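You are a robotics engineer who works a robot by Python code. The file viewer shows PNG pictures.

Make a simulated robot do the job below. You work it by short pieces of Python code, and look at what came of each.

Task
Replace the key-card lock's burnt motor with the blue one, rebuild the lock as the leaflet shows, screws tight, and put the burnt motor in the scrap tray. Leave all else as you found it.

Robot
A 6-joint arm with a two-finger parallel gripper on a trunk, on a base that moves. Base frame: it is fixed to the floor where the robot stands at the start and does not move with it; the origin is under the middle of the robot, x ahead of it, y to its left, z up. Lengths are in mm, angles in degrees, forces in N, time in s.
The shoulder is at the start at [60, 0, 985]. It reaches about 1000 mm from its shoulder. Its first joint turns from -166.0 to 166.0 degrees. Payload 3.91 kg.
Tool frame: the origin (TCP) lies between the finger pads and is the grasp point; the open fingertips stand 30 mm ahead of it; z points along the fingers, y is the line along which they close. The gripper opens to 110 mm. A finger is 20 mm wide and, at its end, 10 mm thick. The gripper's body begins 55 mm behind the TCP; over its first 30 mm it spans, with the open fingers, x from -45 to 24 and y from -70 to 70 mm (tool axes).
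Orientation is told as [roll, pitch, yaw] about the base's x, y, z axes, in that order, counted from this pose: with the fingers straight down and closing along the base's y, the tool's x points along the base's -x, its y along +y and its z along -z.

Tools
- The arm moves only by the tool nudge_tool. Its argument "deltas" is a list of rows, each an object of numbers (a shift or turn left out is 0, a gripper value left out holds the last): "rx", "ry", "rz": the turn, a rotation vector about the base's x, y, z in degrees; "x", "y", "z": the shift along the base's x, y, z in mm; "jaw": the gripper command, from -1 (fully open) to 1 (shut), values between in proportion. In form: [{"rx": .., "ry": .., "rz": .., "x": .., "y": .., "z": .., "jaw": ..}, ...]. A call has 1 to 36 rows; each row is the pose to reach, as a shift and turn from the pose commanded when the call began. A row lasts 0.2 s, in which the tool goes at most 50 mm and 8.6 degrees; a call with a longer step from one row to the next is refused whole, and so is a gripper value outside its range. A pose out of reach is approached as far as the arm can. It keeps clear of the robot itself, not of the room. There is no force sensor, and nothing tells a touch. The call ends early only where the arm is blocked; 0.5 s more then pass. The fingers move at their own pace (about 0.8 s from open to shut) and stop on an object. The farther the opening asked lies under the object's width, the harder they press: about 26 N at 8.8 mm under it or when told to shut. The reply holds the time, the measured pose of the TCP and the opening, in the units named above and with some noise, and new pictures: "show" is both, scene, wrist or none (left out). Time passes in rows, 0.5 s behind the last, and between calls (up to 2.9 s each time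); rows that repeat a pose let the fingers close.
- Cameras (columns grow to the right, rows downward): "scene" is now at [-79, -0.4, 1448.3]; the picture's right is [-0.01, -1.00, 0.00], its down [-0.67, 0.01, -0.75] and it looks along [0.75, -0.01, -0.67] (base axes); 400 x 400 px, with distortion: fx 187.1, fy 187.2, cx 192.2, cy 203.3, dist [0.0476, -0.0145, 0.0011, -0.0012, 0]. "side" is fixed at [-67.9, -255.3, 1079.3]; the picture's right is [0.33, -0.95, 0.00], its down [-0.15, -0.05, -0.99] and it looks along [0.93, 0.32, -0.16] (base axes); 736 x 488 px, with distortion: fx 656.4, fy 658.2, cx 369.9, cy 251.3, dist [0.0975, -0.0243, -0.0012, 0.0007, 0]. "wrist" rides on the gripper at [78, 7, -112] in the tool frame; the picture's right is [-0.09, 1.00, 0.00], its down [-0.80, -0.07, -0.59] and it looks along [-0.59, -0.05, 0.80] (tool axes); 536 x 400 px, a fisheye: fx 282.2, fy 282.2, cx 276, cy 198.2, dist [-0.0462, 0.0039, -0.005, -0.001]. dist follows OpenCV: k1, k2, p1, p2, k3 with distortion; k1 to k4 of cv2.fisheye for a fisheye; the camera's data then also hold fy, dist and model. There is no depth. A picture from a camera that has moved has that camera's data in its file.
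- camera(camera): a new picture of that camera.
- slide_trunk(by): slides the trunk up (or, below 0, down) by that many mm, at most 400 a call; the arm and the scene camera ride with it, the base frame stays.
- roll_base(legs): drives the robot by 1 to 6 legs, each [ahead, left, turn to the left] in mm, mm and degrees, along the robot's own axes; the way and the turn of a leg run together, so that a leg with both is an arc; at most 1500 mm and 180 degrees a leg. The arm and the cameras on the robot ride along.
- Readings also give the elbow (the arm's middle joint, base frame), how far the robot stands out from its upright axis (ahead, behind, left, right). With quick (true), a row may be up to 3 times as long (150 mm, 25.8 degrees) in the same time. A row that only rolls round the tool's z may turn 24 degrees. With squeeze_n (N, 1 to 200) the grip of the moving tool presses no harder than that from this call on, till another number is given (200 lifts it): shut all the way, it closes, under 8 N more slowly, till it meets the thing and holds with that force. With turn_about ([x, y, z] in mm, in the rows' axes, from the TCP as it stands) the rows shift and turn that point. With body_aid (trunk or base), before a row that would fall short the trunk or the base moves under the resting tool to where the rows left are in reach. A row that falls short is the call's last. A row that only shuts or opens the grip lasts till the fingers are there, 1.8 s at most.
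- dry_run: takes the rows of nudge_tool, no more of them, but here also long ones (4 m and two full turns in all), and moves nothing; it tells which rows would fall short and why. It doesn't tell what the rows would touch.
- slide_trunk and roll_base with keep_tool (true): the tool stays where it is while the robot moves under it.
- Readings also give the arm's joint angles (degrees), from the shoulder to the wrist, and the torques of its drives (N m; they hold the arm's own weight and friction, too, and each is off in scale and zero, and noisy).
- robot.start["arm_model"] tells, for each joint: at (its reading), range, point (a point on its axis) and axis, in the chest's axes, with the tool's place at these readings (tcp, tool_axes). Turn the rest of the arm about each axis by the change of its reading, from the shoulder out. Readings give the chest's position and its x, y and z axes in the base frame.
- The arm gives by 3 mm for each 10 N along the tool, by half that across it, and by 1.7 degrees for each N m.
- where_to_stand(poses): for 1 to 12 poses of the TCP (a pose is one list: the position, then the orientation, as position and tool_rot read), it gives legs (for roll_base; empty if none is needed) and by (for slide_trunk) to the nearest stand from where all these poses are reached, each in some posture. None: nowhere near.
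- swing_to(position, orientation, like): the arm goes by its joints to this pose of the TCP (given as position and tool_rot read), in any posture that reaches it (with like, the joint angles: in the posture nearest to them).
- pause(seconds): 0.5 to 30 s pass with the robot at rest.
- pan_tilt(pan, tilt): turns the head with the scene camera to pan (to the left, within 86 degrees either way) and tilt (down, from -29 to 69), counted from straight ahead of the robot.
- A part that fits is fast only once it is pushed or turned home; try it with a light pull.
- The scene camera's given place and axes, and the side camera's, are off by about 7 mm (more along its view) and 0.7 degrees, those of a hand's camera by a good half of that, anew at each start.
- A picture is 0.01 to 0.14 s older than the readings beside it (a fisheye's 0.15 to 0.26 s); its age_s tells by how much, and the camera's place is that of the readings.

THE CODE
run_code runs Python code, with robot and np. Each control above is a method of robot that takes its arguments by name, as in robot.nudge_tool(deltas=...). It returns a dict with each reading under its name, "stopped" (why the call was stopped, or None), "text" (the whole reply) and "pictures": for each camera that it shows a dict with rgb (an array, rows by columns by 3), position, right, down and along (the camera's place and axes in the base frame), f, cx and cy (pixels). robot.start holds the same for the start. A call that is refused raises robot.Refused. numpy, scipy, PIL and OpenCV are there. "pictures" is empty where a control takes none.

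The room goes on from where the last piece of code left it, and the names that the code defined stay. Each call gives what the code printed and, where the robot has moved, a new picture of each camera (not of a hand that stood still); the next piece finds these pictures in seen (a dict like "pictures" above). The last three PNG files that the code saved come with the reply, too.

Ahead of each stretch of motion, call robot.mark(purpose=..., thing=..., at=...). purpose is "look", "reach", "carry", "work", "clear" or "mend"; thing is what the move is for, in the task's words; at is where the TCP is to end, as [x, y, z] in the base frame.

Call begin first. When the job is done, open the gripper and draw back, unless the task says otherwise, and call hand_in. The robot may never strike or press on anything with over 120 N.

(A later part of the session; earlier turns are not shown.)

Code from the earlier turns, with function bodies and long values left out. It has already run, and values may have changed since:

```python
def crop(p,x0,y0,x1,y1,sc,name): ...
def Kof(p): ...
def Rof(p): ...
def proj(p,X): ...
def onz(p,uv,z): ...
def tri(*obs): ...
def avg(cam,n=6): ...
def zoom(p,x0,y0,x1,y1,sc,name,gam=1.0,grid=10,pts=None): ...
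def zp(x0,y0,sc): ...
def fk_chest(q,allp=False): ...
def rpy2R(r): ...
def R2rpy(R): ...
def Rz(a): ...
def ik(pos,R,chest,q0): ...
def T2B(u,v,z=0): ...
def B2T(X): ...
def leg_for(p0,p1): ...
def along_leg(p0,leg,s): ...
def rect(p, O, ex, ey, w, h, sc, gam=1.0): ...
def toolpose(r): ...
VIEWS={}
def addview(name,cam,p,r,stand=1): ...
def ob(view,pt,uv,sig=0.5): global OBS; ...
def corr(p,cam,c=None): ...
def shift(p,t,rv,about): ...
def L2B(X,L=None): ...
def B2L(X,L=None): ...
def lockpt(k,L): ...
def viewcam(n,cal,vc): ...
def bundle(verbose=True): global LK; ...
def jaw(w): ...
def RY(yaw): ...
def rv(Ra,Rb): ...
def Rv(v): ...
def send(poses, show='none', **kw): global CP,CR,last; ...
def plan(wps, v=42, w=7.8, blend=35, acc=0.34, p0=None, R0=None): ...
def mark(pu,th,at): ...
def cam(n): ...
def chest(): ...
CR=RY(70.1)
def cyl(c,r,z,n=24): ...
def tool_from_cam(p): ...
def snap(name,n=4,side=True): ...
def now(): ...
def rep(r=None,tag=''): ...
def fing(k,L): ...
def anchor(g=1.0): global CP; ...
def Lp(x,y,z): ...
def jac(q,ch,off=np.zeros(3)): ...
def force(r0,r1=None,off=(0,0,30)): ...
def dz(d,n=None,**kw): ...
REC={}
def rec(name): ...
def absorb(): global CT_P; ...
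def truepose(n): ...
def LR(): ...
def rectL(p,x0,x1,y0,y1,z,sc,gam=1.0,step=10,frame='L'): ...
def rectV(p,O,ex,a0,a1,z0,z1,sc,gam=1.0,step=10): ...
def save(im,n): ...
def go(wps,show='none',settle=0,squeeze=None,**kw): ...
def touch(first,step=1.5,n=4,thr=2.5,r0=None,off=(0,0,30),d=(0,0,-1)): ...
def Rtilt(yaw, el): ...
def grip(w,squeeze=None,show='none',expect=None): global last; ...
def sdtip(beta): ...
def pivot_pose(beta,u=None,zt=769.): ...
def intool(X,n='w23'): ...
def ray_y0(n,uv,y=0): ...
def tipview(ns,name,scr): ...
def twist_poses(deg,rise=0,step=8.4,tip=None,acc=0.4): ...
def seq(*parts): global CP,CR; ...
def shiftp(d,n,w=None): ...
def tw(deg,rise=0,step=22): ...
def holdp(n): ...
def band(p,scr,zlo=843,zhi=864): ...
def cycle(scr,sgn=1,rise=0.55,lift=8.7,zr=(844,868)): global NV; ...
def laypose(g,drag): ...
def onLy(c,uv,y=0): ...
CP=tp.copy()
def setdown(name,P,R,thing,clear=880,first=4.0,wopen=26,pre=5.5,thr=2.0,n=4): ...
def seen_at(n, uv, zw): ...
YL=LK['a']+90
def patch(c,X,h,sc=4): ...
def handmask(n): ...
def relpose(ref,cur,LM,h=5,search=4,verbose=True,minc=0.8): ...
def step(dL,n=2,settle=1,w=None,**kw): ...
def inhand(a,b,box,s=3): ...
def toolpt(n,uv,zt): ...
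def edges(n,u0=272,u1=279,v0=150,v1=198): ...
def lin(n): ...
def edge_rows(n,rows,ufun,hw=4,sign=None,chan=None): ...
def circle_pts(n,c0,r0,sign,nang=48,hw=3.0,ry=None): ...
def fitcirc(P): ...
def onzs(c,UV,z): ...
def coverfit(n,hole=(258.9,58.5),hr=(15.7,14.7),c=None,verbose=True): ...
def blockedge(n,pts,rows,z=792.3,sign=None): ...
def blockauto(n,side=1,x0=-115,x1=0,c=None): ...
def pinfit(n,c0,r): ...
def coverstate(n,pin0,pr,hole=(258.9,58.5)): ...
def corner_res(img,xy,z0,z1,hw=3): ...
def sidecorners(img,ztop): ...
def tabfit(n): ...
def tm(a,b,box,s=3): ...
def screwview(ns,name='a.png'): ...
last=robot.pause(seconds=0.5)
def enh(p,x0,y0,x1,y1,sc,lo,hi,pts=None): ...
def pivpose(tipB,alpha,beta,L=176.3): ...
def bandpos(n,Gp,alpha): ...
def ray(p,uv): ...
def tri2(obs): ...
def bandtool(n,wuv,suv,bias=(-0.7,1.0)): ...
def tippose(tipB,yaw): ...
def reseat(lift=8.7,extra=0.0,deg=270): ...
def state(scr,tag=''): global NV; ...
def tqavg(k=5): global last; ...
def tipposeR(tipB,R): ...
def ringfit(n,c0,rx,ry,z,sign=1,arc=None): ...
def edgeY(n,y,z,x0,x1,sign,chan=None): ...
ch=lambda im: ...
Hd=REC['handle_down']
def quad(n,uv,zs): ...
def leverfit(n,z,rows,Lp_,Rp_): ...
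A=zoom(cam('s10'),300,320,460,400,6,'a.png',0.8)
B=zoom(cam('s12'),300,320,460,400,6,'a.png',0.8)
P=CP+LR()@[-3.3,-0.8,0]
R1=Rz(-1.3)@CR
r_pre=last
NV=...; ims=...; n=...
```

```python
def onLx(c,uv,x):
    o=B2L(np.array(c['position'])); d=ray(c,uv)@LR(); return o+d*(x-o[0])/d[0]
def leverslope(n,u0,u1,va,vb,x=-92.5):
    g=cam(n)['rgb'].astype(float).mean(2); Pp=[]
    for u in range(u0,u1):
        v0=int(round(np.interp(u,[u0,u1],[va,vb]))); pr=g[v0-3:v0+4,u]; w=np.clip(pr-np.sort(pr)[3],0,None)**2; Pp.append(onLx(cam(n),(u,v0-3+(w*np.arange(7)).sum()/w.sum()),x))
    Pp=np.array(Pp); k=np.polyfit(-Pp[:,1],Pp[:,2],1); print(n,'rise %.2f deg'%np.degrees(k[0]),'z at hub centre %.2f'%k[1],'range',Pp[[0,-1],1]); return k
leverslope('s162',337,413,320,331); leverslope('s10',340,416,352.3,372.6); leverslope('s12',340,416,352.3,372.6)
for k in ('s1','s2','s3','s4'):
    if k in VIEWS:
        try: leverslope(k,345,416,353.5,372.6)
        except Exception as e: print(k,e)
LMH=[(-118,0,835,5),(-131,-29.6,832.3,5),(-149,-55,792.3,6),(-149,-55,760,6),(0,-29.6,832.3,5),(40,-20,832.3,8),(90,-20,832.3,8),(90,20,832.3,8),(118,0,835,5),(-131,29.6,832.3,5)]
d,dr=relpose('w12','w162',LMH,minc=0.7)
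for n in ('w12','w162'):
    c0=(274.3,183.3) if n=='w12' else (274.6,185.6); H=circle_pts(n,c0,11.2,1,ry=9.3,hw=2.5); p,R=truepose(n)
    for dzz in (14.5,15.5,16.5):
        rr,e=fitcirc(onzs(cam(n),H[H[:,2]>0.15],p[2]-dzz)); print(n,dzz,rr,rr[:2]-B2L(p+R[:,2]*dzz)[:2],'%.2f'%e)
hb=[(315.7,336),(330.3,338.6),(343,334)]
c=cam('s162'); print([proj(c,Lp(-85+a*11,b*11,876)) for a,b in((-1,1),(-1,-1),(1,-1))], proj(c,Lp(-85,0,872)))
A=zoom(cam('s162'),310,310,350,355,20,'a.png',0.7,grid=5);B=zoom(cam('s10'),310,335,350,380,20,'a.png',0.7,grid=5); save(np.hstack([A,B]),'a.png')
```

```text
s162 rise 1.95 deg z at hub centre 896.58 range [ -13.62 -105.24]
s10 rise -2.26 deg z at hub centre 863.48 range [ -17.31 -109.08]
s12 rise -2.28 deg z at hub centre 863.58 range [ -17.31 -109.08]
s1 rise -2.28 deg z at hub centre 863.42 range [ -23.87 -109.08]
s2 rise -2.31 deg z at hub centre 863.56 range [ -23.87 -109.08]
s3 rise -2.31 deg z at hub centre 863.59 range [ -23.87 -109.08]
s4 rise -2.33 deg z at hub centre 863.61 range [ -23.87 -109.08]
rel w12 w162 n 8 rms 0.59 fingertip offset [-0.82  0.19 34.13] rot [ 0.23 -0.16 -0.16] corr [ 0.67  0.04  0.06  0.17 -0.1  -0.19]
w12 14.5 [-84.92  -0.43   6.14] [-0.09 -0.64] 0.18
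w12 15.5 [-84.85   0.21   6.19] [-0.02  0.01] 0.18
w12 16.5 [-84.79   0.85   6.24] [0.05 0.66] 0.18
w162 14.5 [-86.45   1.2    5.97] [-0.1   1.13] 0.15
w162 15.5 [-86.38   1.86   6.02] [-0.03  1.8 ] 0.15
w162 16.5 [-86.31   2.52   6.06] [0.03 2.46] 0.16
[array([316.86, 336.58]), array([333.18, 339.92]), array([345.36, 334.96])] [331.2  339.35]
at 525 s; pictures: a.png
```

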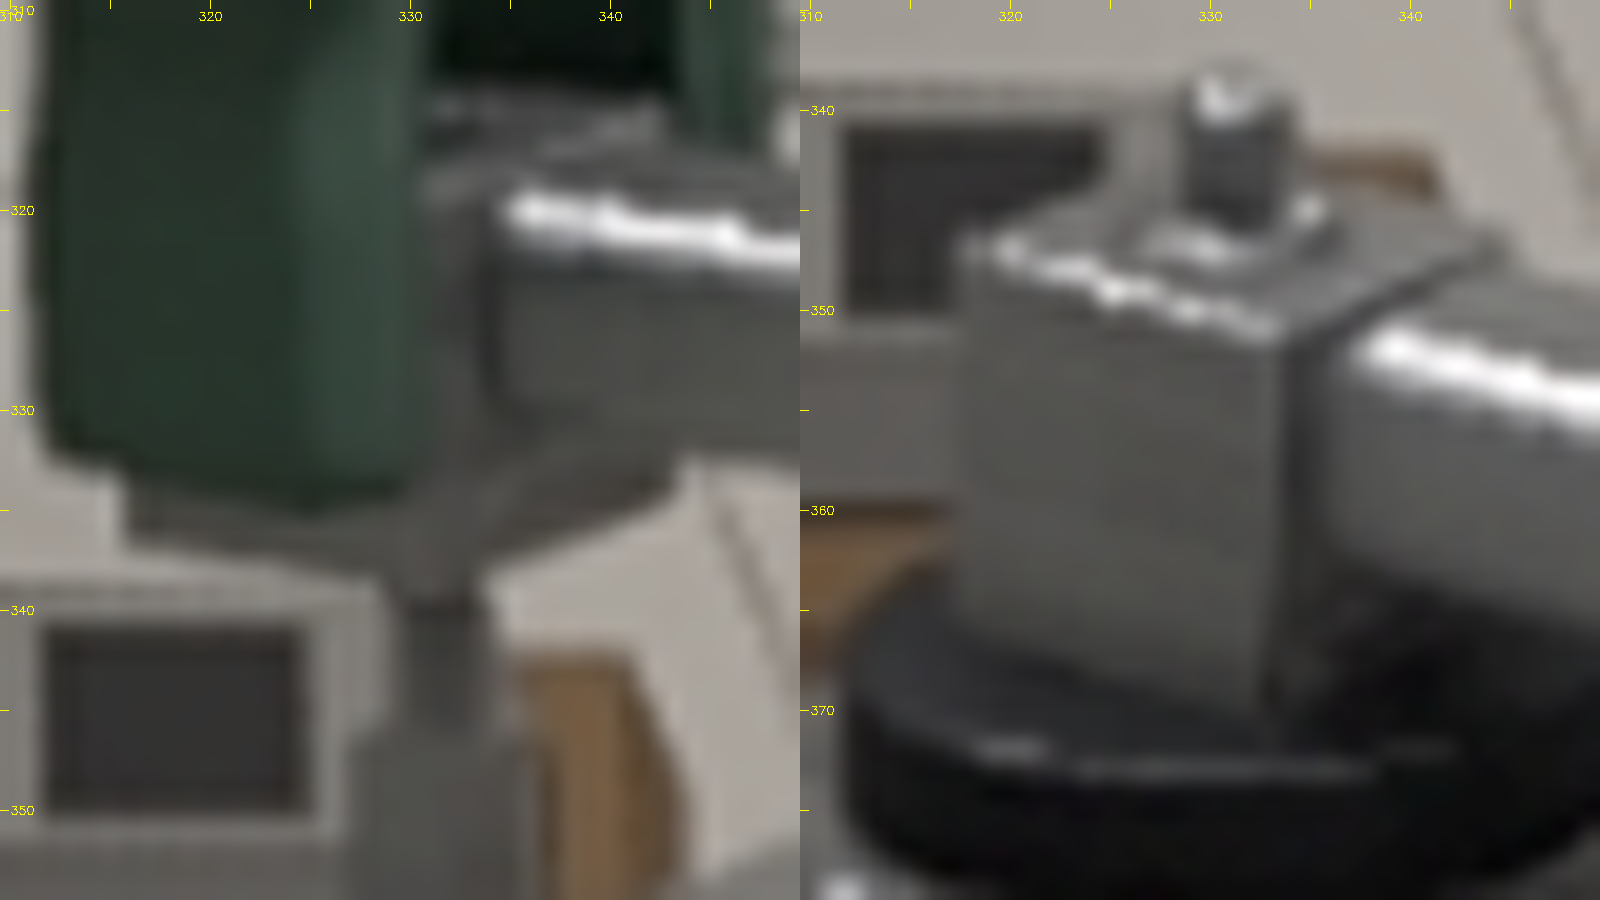

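```python
r0=last
hubB=np.array([-1.3,0,38.0])   # hub's bottom centre, tool axes
R1=Rv(LR()@[2.0,0,0])@CR
c0=CP+CR@hubB; c1=c0+LR()@[0.6,-2.15,0]
print(B2L(c0))
mark('carry','handle',np.r_[(c1-R1@hubB)[:2],878])
send([(c1+[0,0,-dz_]-R1@hubB,R1,None) for dz_ in (0.5,3.5,7,8,8,8,8)]); rep(); print('F',force(r0))
n=str(NV); NV+=1; snap(n,8); print(n)
leverslope('s'+n,338,414,327.3,344)
d,dr=relpose('w12','w'+n,LMH,minc=0.7)
A=zoom(cam('s'+n),310,315,350,360,20,'a.png',0.7,grid=5);B=zoom(cam('w'+n),252,162,297,207,20,'a.png',0.6,grid=5); save(np.hstack([A,B]),'a.png')
```

```text
[-85.    1.3 875. ]
 t527 L [-84.39  -2.03 904.04] rot [ 0.12 -1.9  74.72] err [ 0.39  1.39 -0.89] [-0.06  0.14  0.04] w 21.1 q [-42.3, 45.0, 0.0, 73.2, -1.3, 60.1, 38.3] tq [1.72, -23.48, 1.2, -8.73, -0.89, -0.05, 0.18]
F [ 0.36 -0.15 -0.76]
163
s163 rise -0.02 deg z at hub centre 888.26 range [ -14.86 -106.5 ]
rel w12 w163 n 9 rms 0.47 fingertip offset [ 0.18 -1.96 24.71] rot [ 2.3  -0.13 -0.18] corr [-0.56 -0.75 -0.85  0.08 -0.31 -0.23]
at 527 s; pictures: scene, wrist, side, a.png
```

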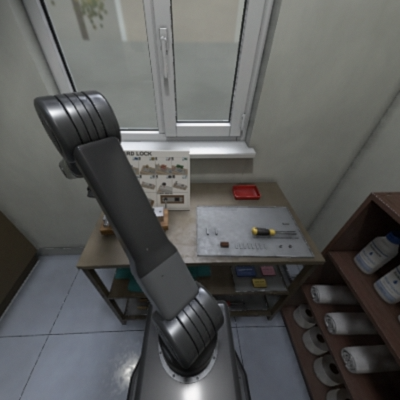

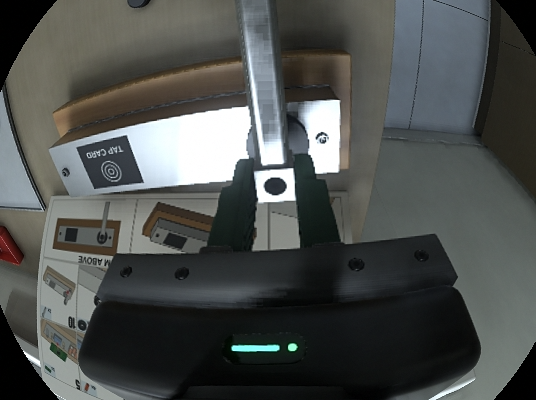

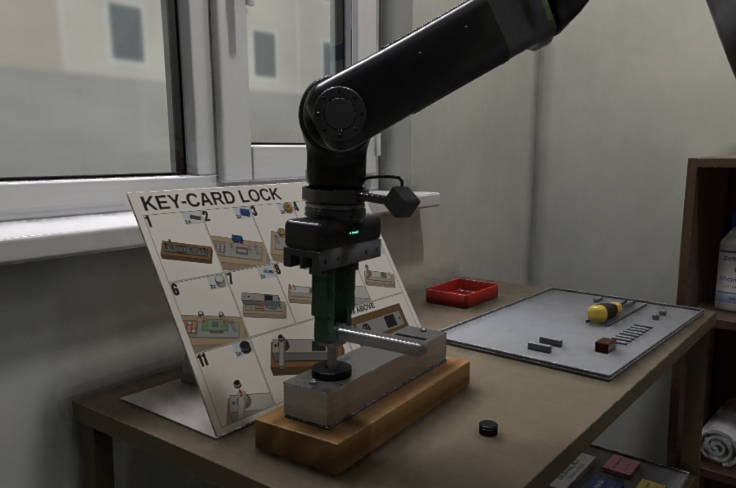

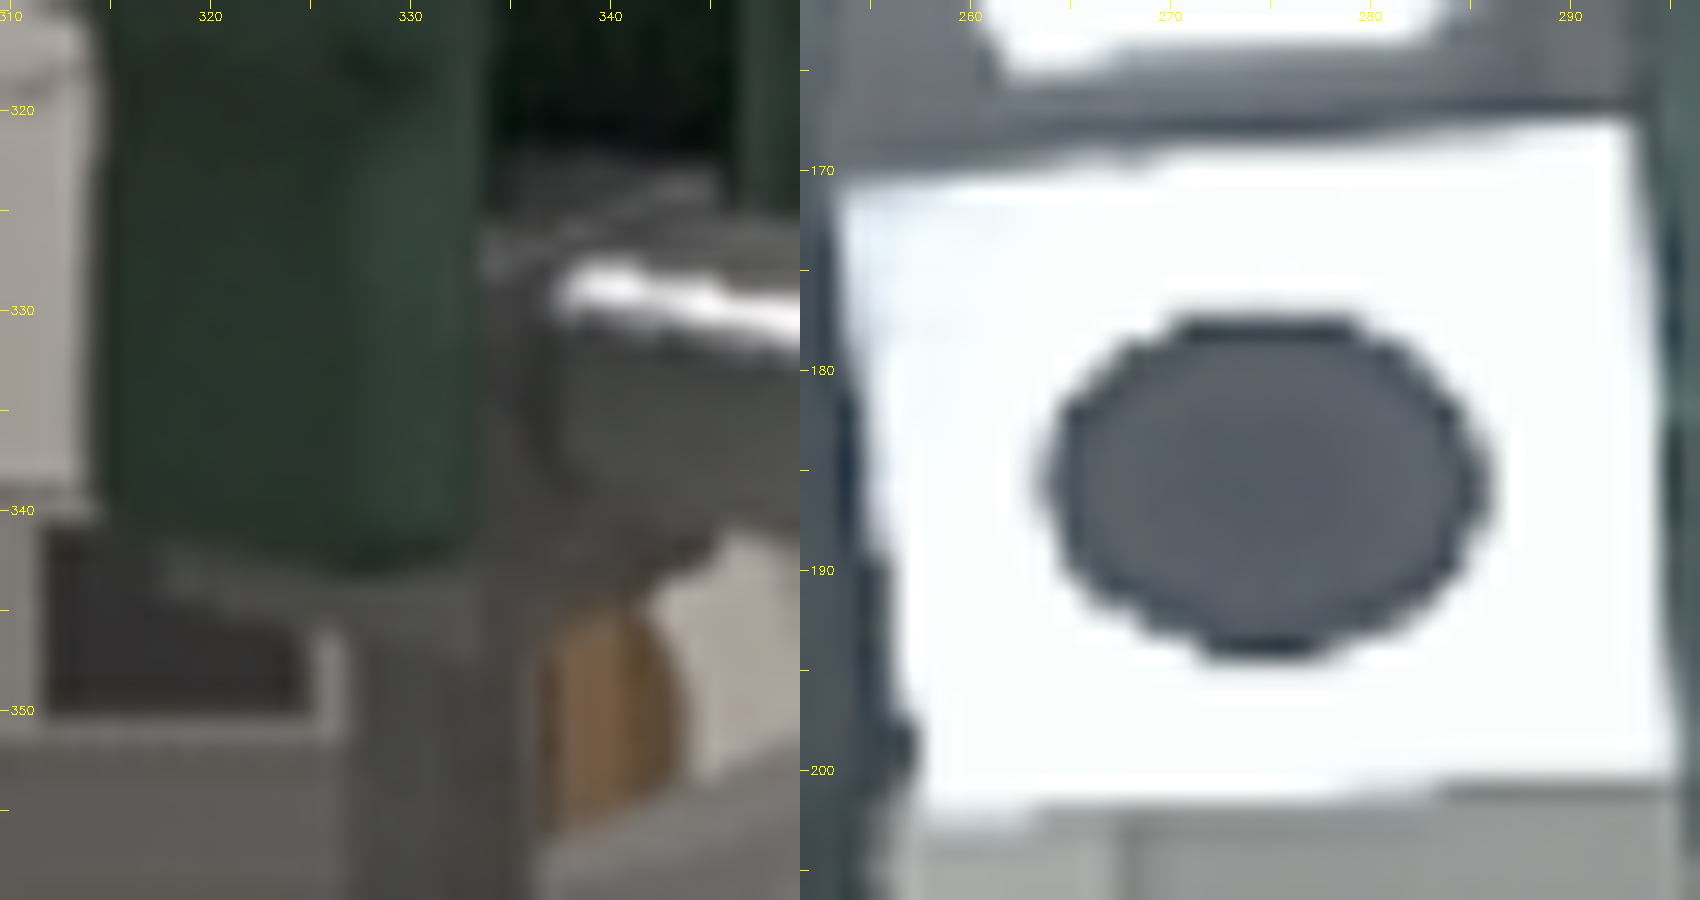

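```python
r0=last
send(seq(shiftp([0,0,-6],3),holdp(1))); rep(); F=force(r0); print('F',F)
if F[2]<4:
    send(seq(shiftp([0,0,-16],4),holdp(1))); rep(); F=force(r0); print('F',F)
    if F[2]<4: touch(3.5,1.3,3,thr=4.5,r0=r0)
n=str(NV); NV+=1; snap(n,8); print(n)
A=zoom(cam('s'+n),295,310,455,400,6,'a.png',0.8);B=zoom(cam('s12'),295,310,455,400,6,'a.png',0.8); save(np.hstack([A,B]),'a.png')
A=zoom(cam('w'+n),252,162,297,207,14,'b.png',0.8,grid=5);B=zoom(cam('w12'),252,162,297,207,14,'b.png',0.8,grid=5); save(np.hstack([A,B]),'b.png')
```

```text
t528 L [-84.64  -1.29 898.81] rot [ 0.2  -1.89 74.65] err [ 0.35  2.17 -0.12] [-0.05  0.22 -0.03] w 21.1 q [-42.3, 45.5, 0.0, 73.4, -1.3, 59.5, 38.4] tq [1.81, -23.39, 0.79, -8.4, -0.98, -0.03, 0.26]
F [-0.37  0.09  0.21]
 t529 L [-83.73  -1.76 882.1 ] rot [ 0.15 -2.02 74.65] err [ 1.1   1.48 -0.83] [ 0.06  0.14 -0.03] w 21.1 q [-42.3, 46.7, 0.0, 74.3, -1.4, 57.3, 38.5] tq [1.29, -23.78, 1.59, -6.48, -0.61, 0.29, 0.25]
F [-0.05  2.9  -0.24]
  z 881.2 cmd 879.4 F [-2.34  2.74  1.27]
  z 880.7 cmd 878.1 F [-0.69  2.04  2.19]
  z 880.8 cmd 876.8 F [-0.67  0.57  6.54]
164
at 530 s; pictures: scene, wrist, side, a.png, b.png
```

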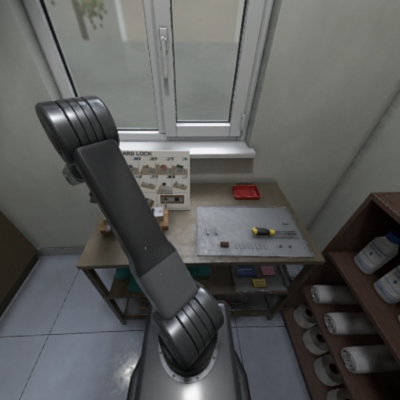

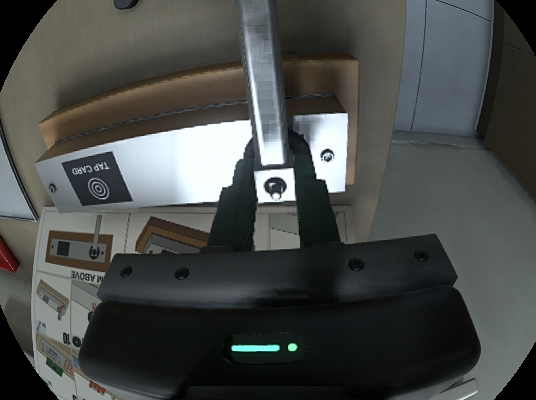

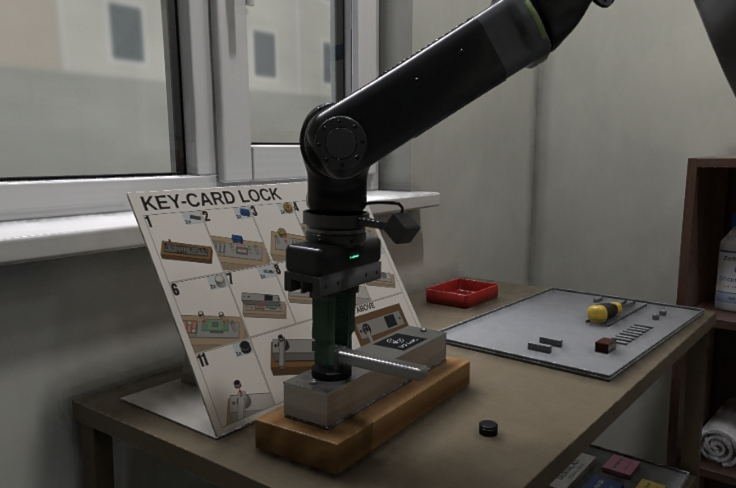

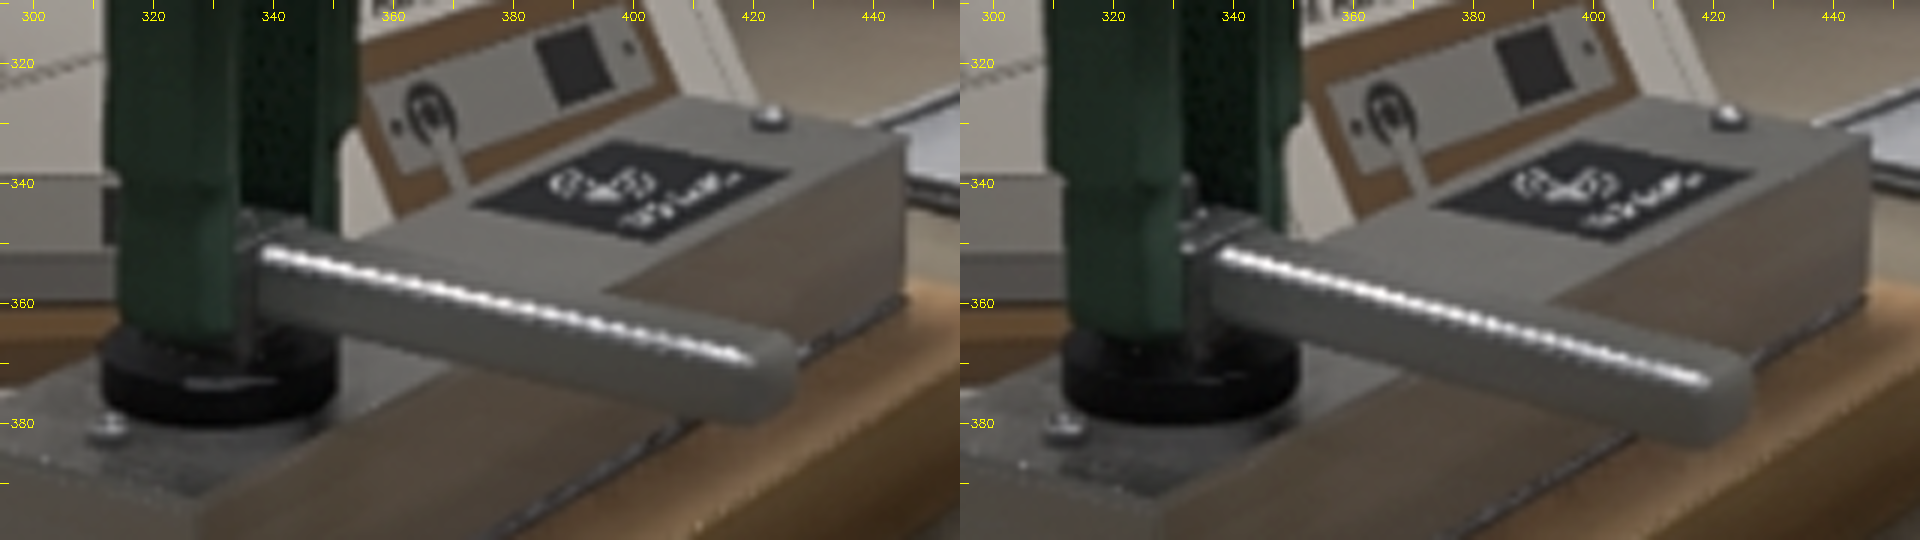

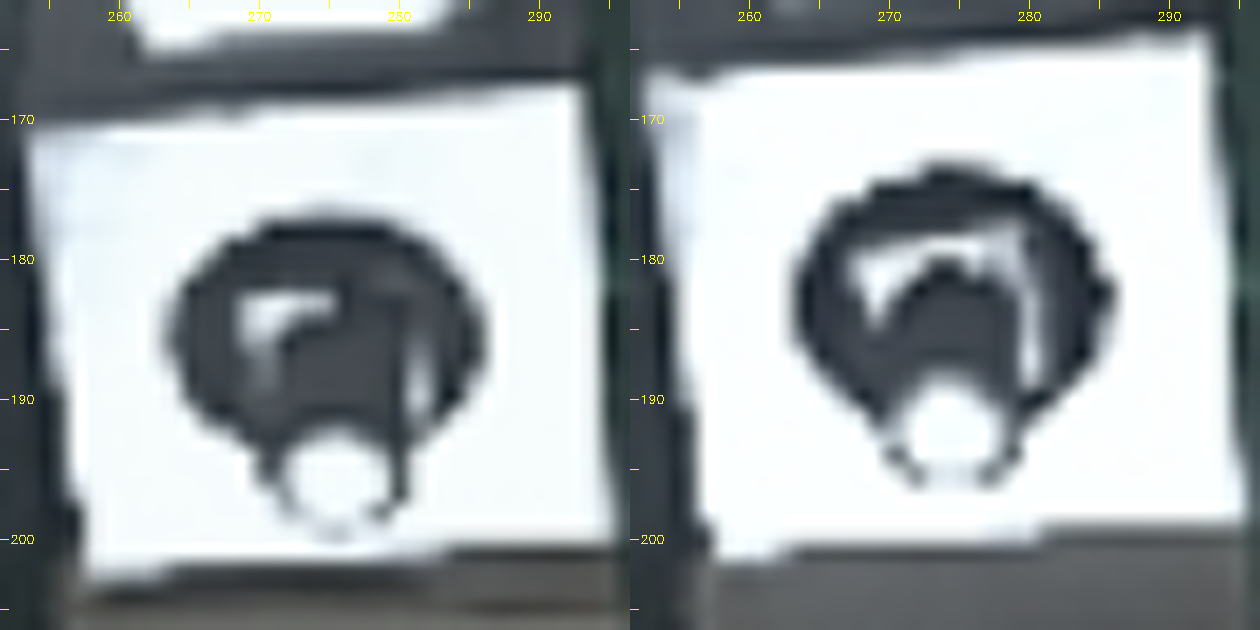

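```python
mark('clear','handle',CP+[0,0,40])
send([(CP+[0,0,2.5],CR,34)]); grip(34)
c=cam('w158'); Hc=circle_pts('w158',(279.5,25),19,1,ry=17,hw=3); print(fitcirc(onzs(c,Hc,771)))
Cd=REC['cap_down']; P=Lp(28,-134,808)
mark('reach','black push cap',np.r_[P[:2],791.5])
go([(CP+[0,0,38],CR,None,18),(Lp(-10,-95,915),RY(YL),32,40),(np.r_[P[:2],865],RY(YL),32,35),(P,RY(YL),32,16)],blend=18,settle=3)
n=str(NV); NV+=1; snap(n,8); print(n)
ims=[zoom(cam(k),235,125,315,205,7,'a.png',0.6) for k in ('w'+n,'w9','w4')]; save(np.hstack(ims),'a.png')
for k in range(3,10): print(k,B2L(truepose('w%d'%k)[0]),np.round(R2rpy(truepose('w%d'%k)[1]),1),VIEWS['w%d'%k]['w'])
```

```text
t531 L [-84.71  -2.88 878.87] rot [ 0.12 -1.78 74.72] err [-0.15  0.66 -0.47] [-0.18  0.17  0.04] w 34.3 q [-42.3, 47.0, 0.0, 74.3, -1.3, 57.1, 38.5] tq [2.35, -23.56, 1.15, -7.36, -0.79, -0.02, 0.2]
(array([  28.03, -134.99,   10.25]), np.float64(0.061102572375726395))
 t534 L [  28.22 -134.73  808.71] rot [-0.11 -0.07 74.69] err [ 0.02 -0.76  0.71] [ 0.04 -0.13  0.01] w 32.4 q [-40.6, 40.8, 0.0, 106.1, -0.4, 33.1, 36.4] tq [1.85, -18.36, 0.93, -4.13, -0.52, -0.06, 0.12]
165
3 [-85.85  -2.15 895.77] [  0.2   0.1 -39.9] 40.3
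4 [-84.16  -0.51 897.04] [  0.2  -0.  -40. ] 19.8
5 [-84.59   0.91 897.53] [  0.   -0.2 -39.9] 19.8
6 [-84.59   1.11 904.36] [  0.3   0.1 -40. ] 19.8
7 [  27.41 -134.47  802.36] [ 0.1  0.2 74.6] 19.8
8 [  25.87 -134.97  792.26] [ 0.2  0.2 74.7] 19.8
9 [  25.67 -133.87  790.96] [ 0.2  0.2 74.7] 19.8
at 535 s; pictures: scene, wrist, side, a.png
```

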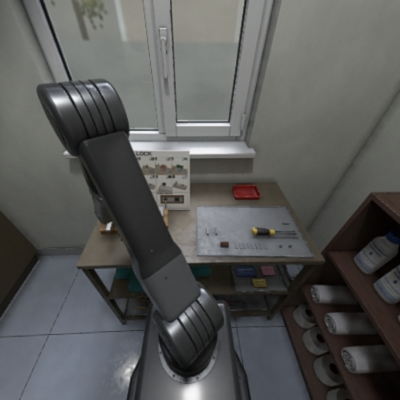

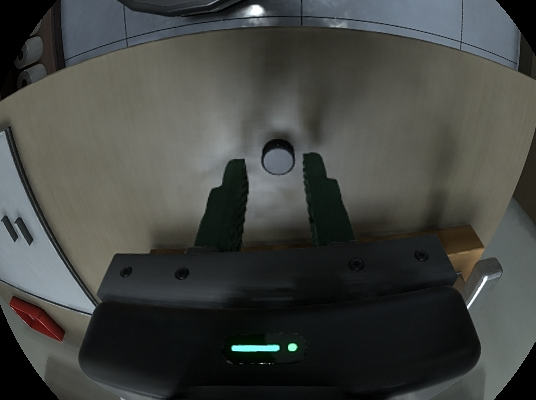

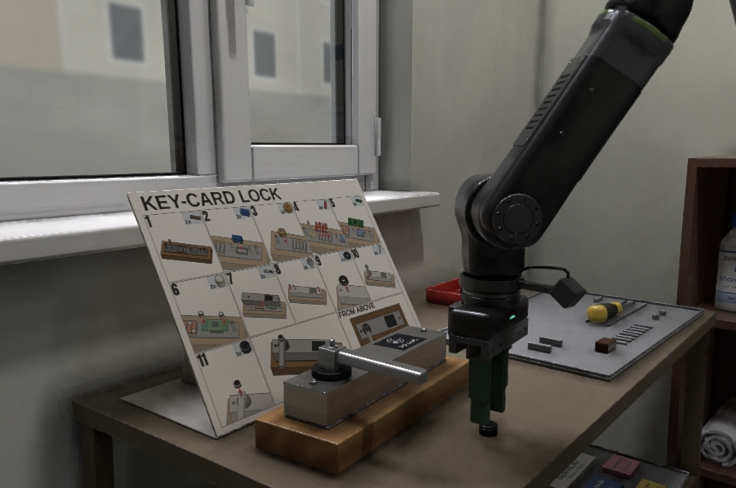

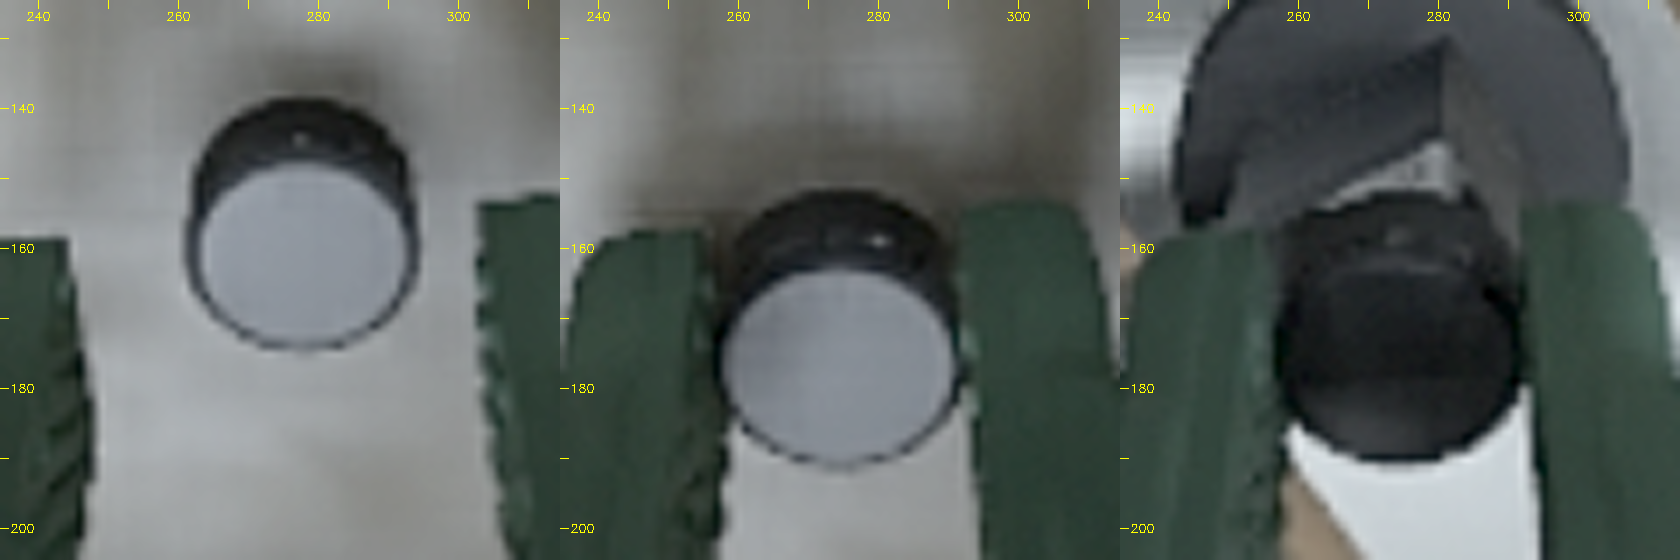

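```python
o=seen_at('w165',(277.7,160.6),772); o9=seen_at('w9',(274.4,176.2),770.8); print(o,o9)
P=CP+LR()@[(o[0]-o9[0])*0.9,(o[1]-o9[1])*0.9,0]; P[2]=792
mark('reach','black push cap',P)
go([(np.r_[P[:2],800],CR,None,10),(P,CR,None,6)],blend=3,settle=1)
grip(0,200,expect=19.8); rec('cap_pick')
if abs(last['width']-19.8)<1.5:
    mark('carry','black push cap',Lp(-85,0,897))
    go([(CP+[0,0,14],CR,None,12),(Lp(20,-125,905),CR,None,34),(Lp(-80,-8,922),CR,None,34),(Lp(-85,0,916),CR,None,12),(Lp(-85,0,908),CR,None,7)],blend=16,settle=3)
    n=str(NV); NV+=1; snap(n,8); print(n)
    A=zoom(cam('w'+n),235,125,315,205,10,'a.png',0.6); B=zoom(cam('s'+n),310,315,350,355,20,'a.png',0.7,grid=5); save(np.hstack([A,B]),'a.png')
    d,dr=relpose('w164','w'+n,LMH,minc=0.7)
```

```text
[-2.04 -2.36  0.  ] [-0.09 -1.64  0.  ]
 t536 L [  26.9  -134.54  791.89] rot [-0.09 -0.06 74.75] err [ 0.67 -0.07 -0.11] [ 0.03 -0.1   0.07] w 32.4 q [-40.9, 43.1, 0.0, 106.2, -0.5, 30.6, 36.7] tq [1.81, -18.3, 1.02, -3.93, -0.45, -0.07, 0.19]
 t537 L [  27.3  -134.69  792.21] rot [-0.14  0.01 74.76] err [ 1.01 -0.32  0.21] [-0.04 -0.13  0.08] w 19.8 q [-40.9, 43.1, 0.0, 106.2, -0.5, 30.7, 36.6] tq [2.27, -17.4, 0.89, -3.85, -0.39, 0.0, 0.15]
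 t540 L [-85.17   0.71 908.98] rot [ 0.06  0.01 74.79] err [0.02 0.73 0.98] [0.   0.06 0.11] w 19.8 q [-41.7, 45.8, 0.0, 70.9, 0.1, 63.3, 37.0] tq [2.04, -23.43, 1.01, -8.28, -0.81, -0.01, 0.24]
166
rel w164 w166 n 8 rms 0.54 fingertip offset [-0.91  2.6  29.03] rot [-1.91  0.02  0.05] corr [ 0.68 -0.26  0.82  0.08 -0.   -0.03]
at 540 s; pictures: scene, wrist, side, a.png
```

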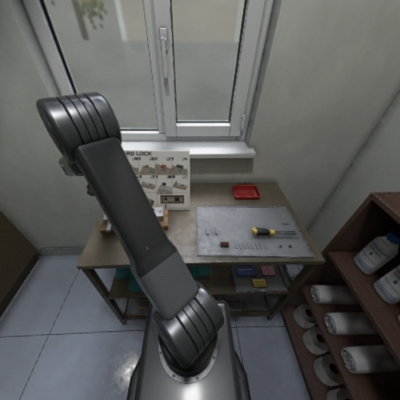

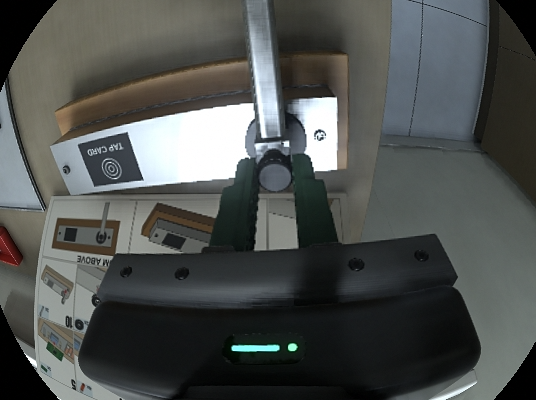

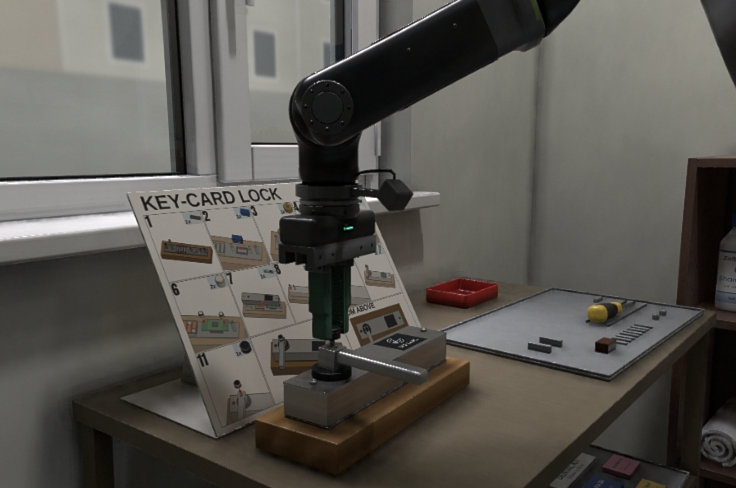

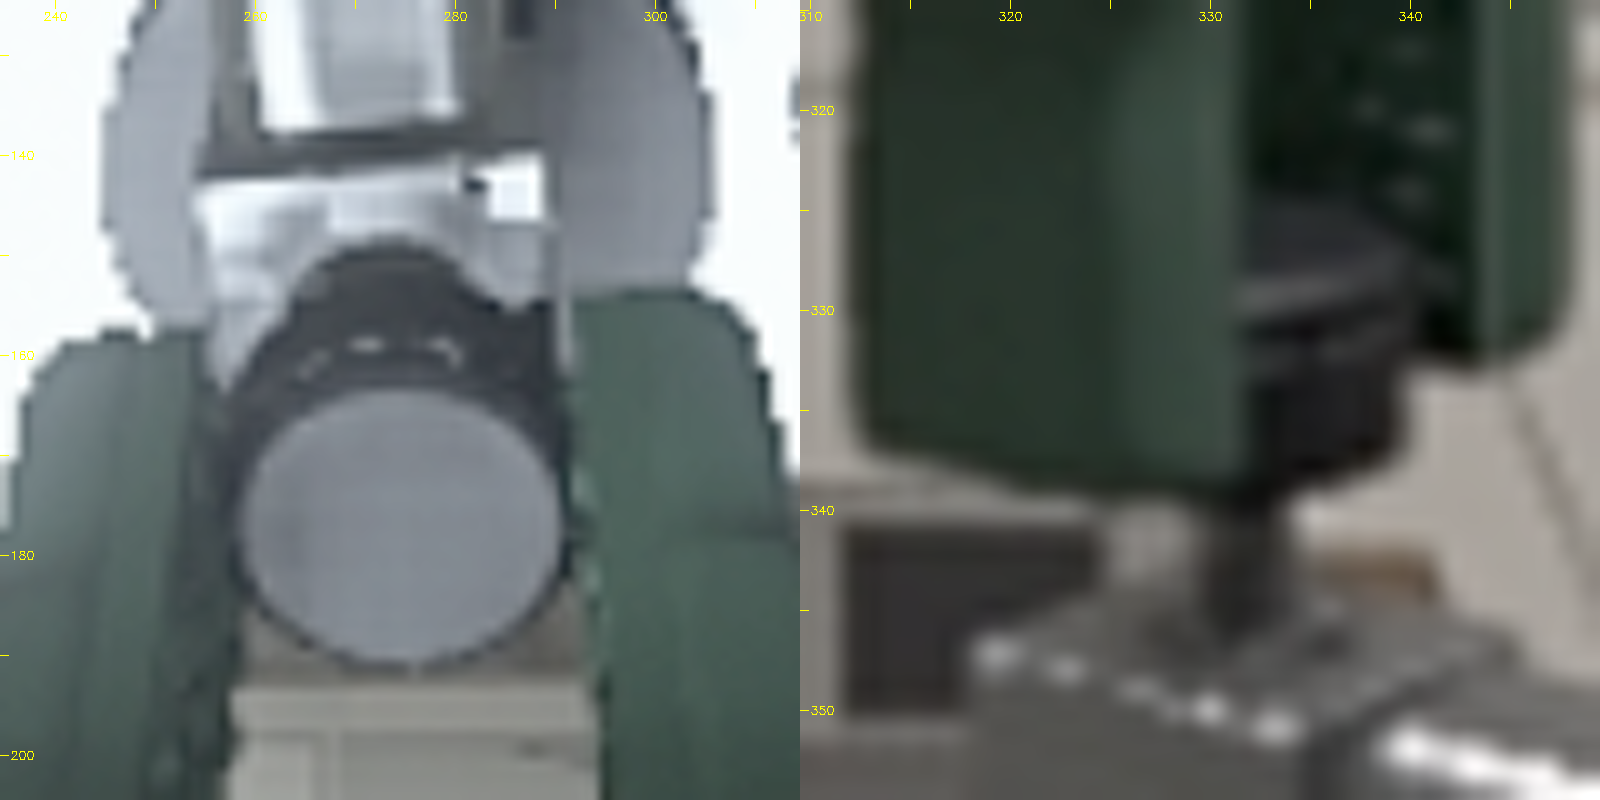

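```python
p4,R4=truepose('w164'); pin=onz(cam('w164'),(275.5,195.6),872+ (p4[2]-880.3)); rel_pin=(pin-(p4+R4@[0,0,30]))@LR(); print('pin from w164 fingertip',rel_pin)
p6,R6=truepose('w166'); oc=seen_at('w166',(274.5,177.0),p6[2]-20.3); print('cap from axis',oc)
print('cap - pin',d[:2]+oc[:2]-rel_pin[:2])
p12,R12=truepose('w12'); pin12=onz(cam('w12'),(274.2,192),872); rp=(pin12-(p12+R12@[0,0,30]))@LR(); d12,_=relpose('w12','w166',[l for l in LMH if l[0]==-149]+[(-149,55,792.3,6),(149,-55,792.3,6),(149,-55,760,6),(0,-55,792.3,5)],minc=0.6); print(rp,'cap-pin via w12',d12[:2]+oc[:2]-rp[:2])
# hub edges
Q=onzs(cam('w166'),[(254,142.8),(288.8,139.8)],863.5); print(Q,Q.mean(0)+[0,11,0],B2L(p6+R6@[0,0,30])+oc)
```

```text
pin from w164 fingertip [-0.27  2.5  21.68]
cap from axis [-0.08 -1.02  0.  ]
cap - pin [-0.72 -0.93]
rel w12 w166 n 6 rms 0.28 fingertip offset [-0.47  0.86 29.16] rot [ 0.23  0.14 -0.03] corr [ 0.01  0.29 -1.32  0.03  0.04 -0.13]
[ 0.02 -0.37 23.5 ] cap-pin via w12 [-0.58  0.2 ]
[[-73.36 -10.85 863.5 ]
 [-94.94 -10.94 863.5 ]] [-84.15   0.1  863.5 ] [-85.29  -0.32 878.98]
at 540 s; pictures: none, as the robot has not moved
```

```python
r0=last
mark('work','black push cap',Lp(-84.5,0.2,897))
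send(seq(shiftp(LR()@[0.6,0.25,-1.5],1),shiftp([0,0,-6],2),holdp(2))); rep(); F=force(r0); print('F',F)
n=str(NV); NV+=1; snap(n,6); d,_=relpose('w166','w'+n,LMH,minc=0.7)
if F[2]<4:
    send(seq(shiftp([0,0,-5],2),holdp(2))); rep(); F=force(r0); print('F',F)
    n=str(NV); NV+=1; snap(n,6); d,_=relpose('w166','w'+n,LMH,minc=0.7)
print(n)
A=zoom(cam('s'+n),310,320,350,360,20,'a.png',0.7,grid=5); B=zoom(cam('s4'),310,320,350,360,20,'a.png',0.7,grid=5); save(np.hstack([A,B]),'a.png')
```

```text
t541 L [-84.15   0.94 901.09] rot [ 0.03  0.22 74.71] err [0.42 0.6  0.59] [-0.21  0.09  0.03] w 19.8 q [-41.7, 46.3, 0.0, 71.1, 0.2, 62.6, 36.9] tq [2.93, -23.27, 1.26, -8.33, -0.96, -0.43, 0.16]
F [-0.68 -1.76  0.93]
rel w166 w167 n 10 rms 0.32 fingertip offset [ 0.15 -0.29 -7.37] rot [-0.21 -0.19 -0.03] corr [-1.05 -0.14  0.51 -0.04 -0.16  0.05]
 t542 L [-83.91   1.15 898.24] rot [ 0.03  0.04 74.72] err [0.71 0.74 2.74] [-0.04  0.04  0.04] w 19.8 q [-41.7, 46.5, 0.0, 71.5, 0.0, 61.9, 37.0] tq [1.46, -19.35, 1.12, -6.4, -0.54, -0.06, 0.2]
F [ 0.39 -0.25  7.  ]
rel w166 w168 n 10 rms 0.19 fingertip offset [  0.6   -0.09 -10.49] rot [-0.04 -0.11 -0.03] corr [-0.83 -0.29  0.25 -0.02 -0.07  0.03]
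168
at 542 s; pictures: scene, wrist, side, a.png
```

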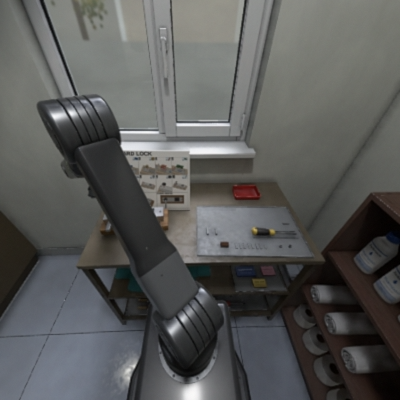

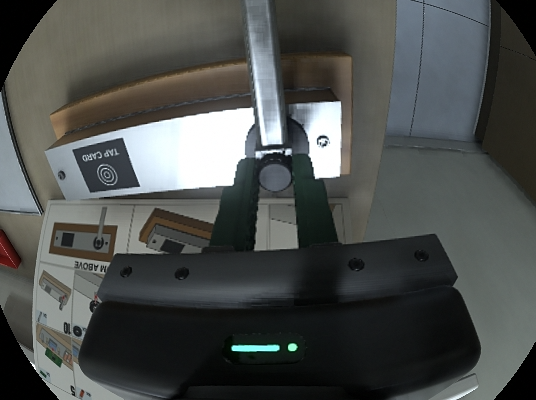

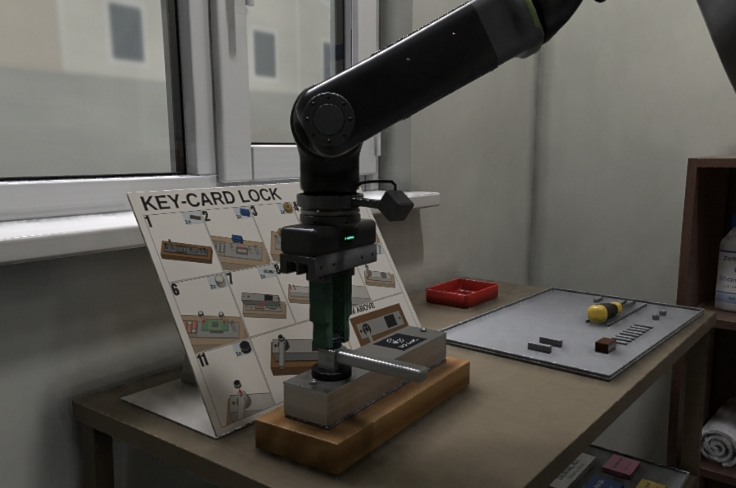

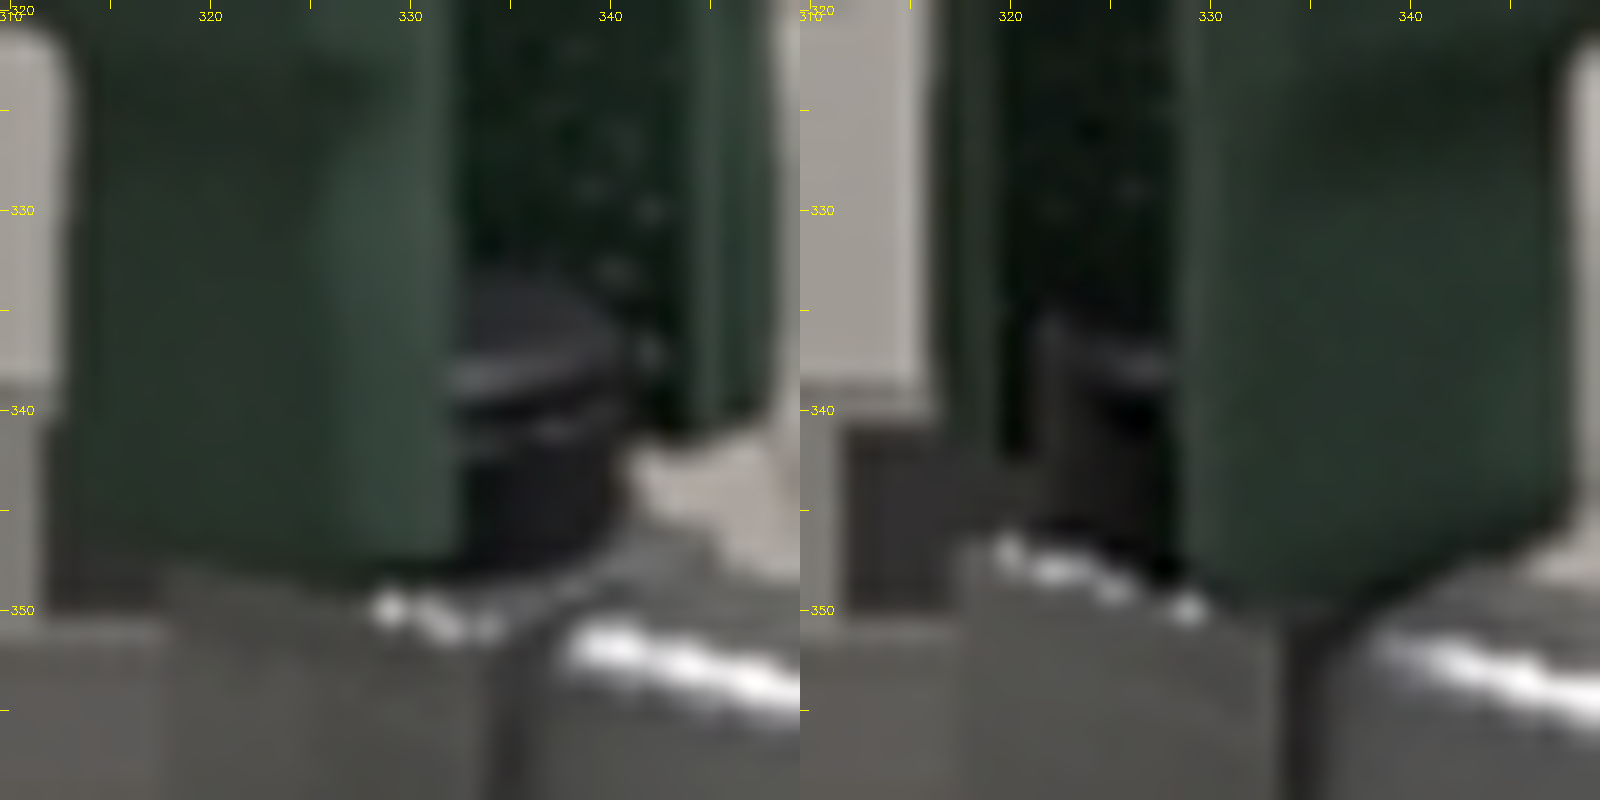

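```python
send(seq(shiftp([0,0,-5],2),holdp(1))); rep(); print('F',force(r0))
n=str(NV); NV+=1; snap(n,6); d,_=relpose('w168','w'+n,LMH,minc=0.7)
send(seq(shiftp([0,0,10.2],3),holdp(2))); rep(); print('F',force(r0),'cmd',CP[2])
n2=str(NV); NV+=1; snap(n2,6); d,_=relpose('w168','w'+n2,LMH,minc=0.7)
A=zoom(cam('s'+n),310,320,350,360,20,'a.png',0.7,grid=5); B=zoom(cam('s'+n2),310,320,350,360,20,'a.png',0.7,grid=5); save(np.hstack([A,B]),'a.png')
```

```text
t543 L [-84.92   0.32 896.71] rot [ 0.09 -0.23 74.74] err [-0.49  0.2   6.21] [0.25 0.02 0.05] w 19.8 q [-41.8, 46.6, 0.0, 71.4, 0.0, 61.8, 37.1] tq [1.59, -13.14, 1.12, -2.64, 0.24, -0.51, 0.16]
F [ 0.87 -1.2  18.82]
rel w168 w169 n 10 rms 0.12 fingertip offset [ 0.06 -0.3   0.1 ] rot [0.21 0.03 0.07] corr [ 1.16  0.12  1.62 -0.08 -0.02  0.05]
 t544 L [-85.79  -0.24 897.66] rot [ 0.08  0.24 74.71] err [-1.47 -0.11 -3.04] [-0.21  0.14  0.03] w 19.8 q [-41.7, 46.4, 0.0, 71.4, 0.2, 62.3, 36.9] tq [3.27, -25.22, 1.0, -9.18, -1.43, -0.47, 0.14]
F [-1.53 -2.16 -2.41] cmd 900.7
rel w168 w170 n 10 rms 1.01 fingertip offset [-0.27 -0.64  0.24] rot [-0.23 -0.13 -0.01] corr [ 1.72  0.44  0.82 -0.08 -0.16 -0.  ]
at 544 s; pictures: scene, wrist, side, a.png
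```

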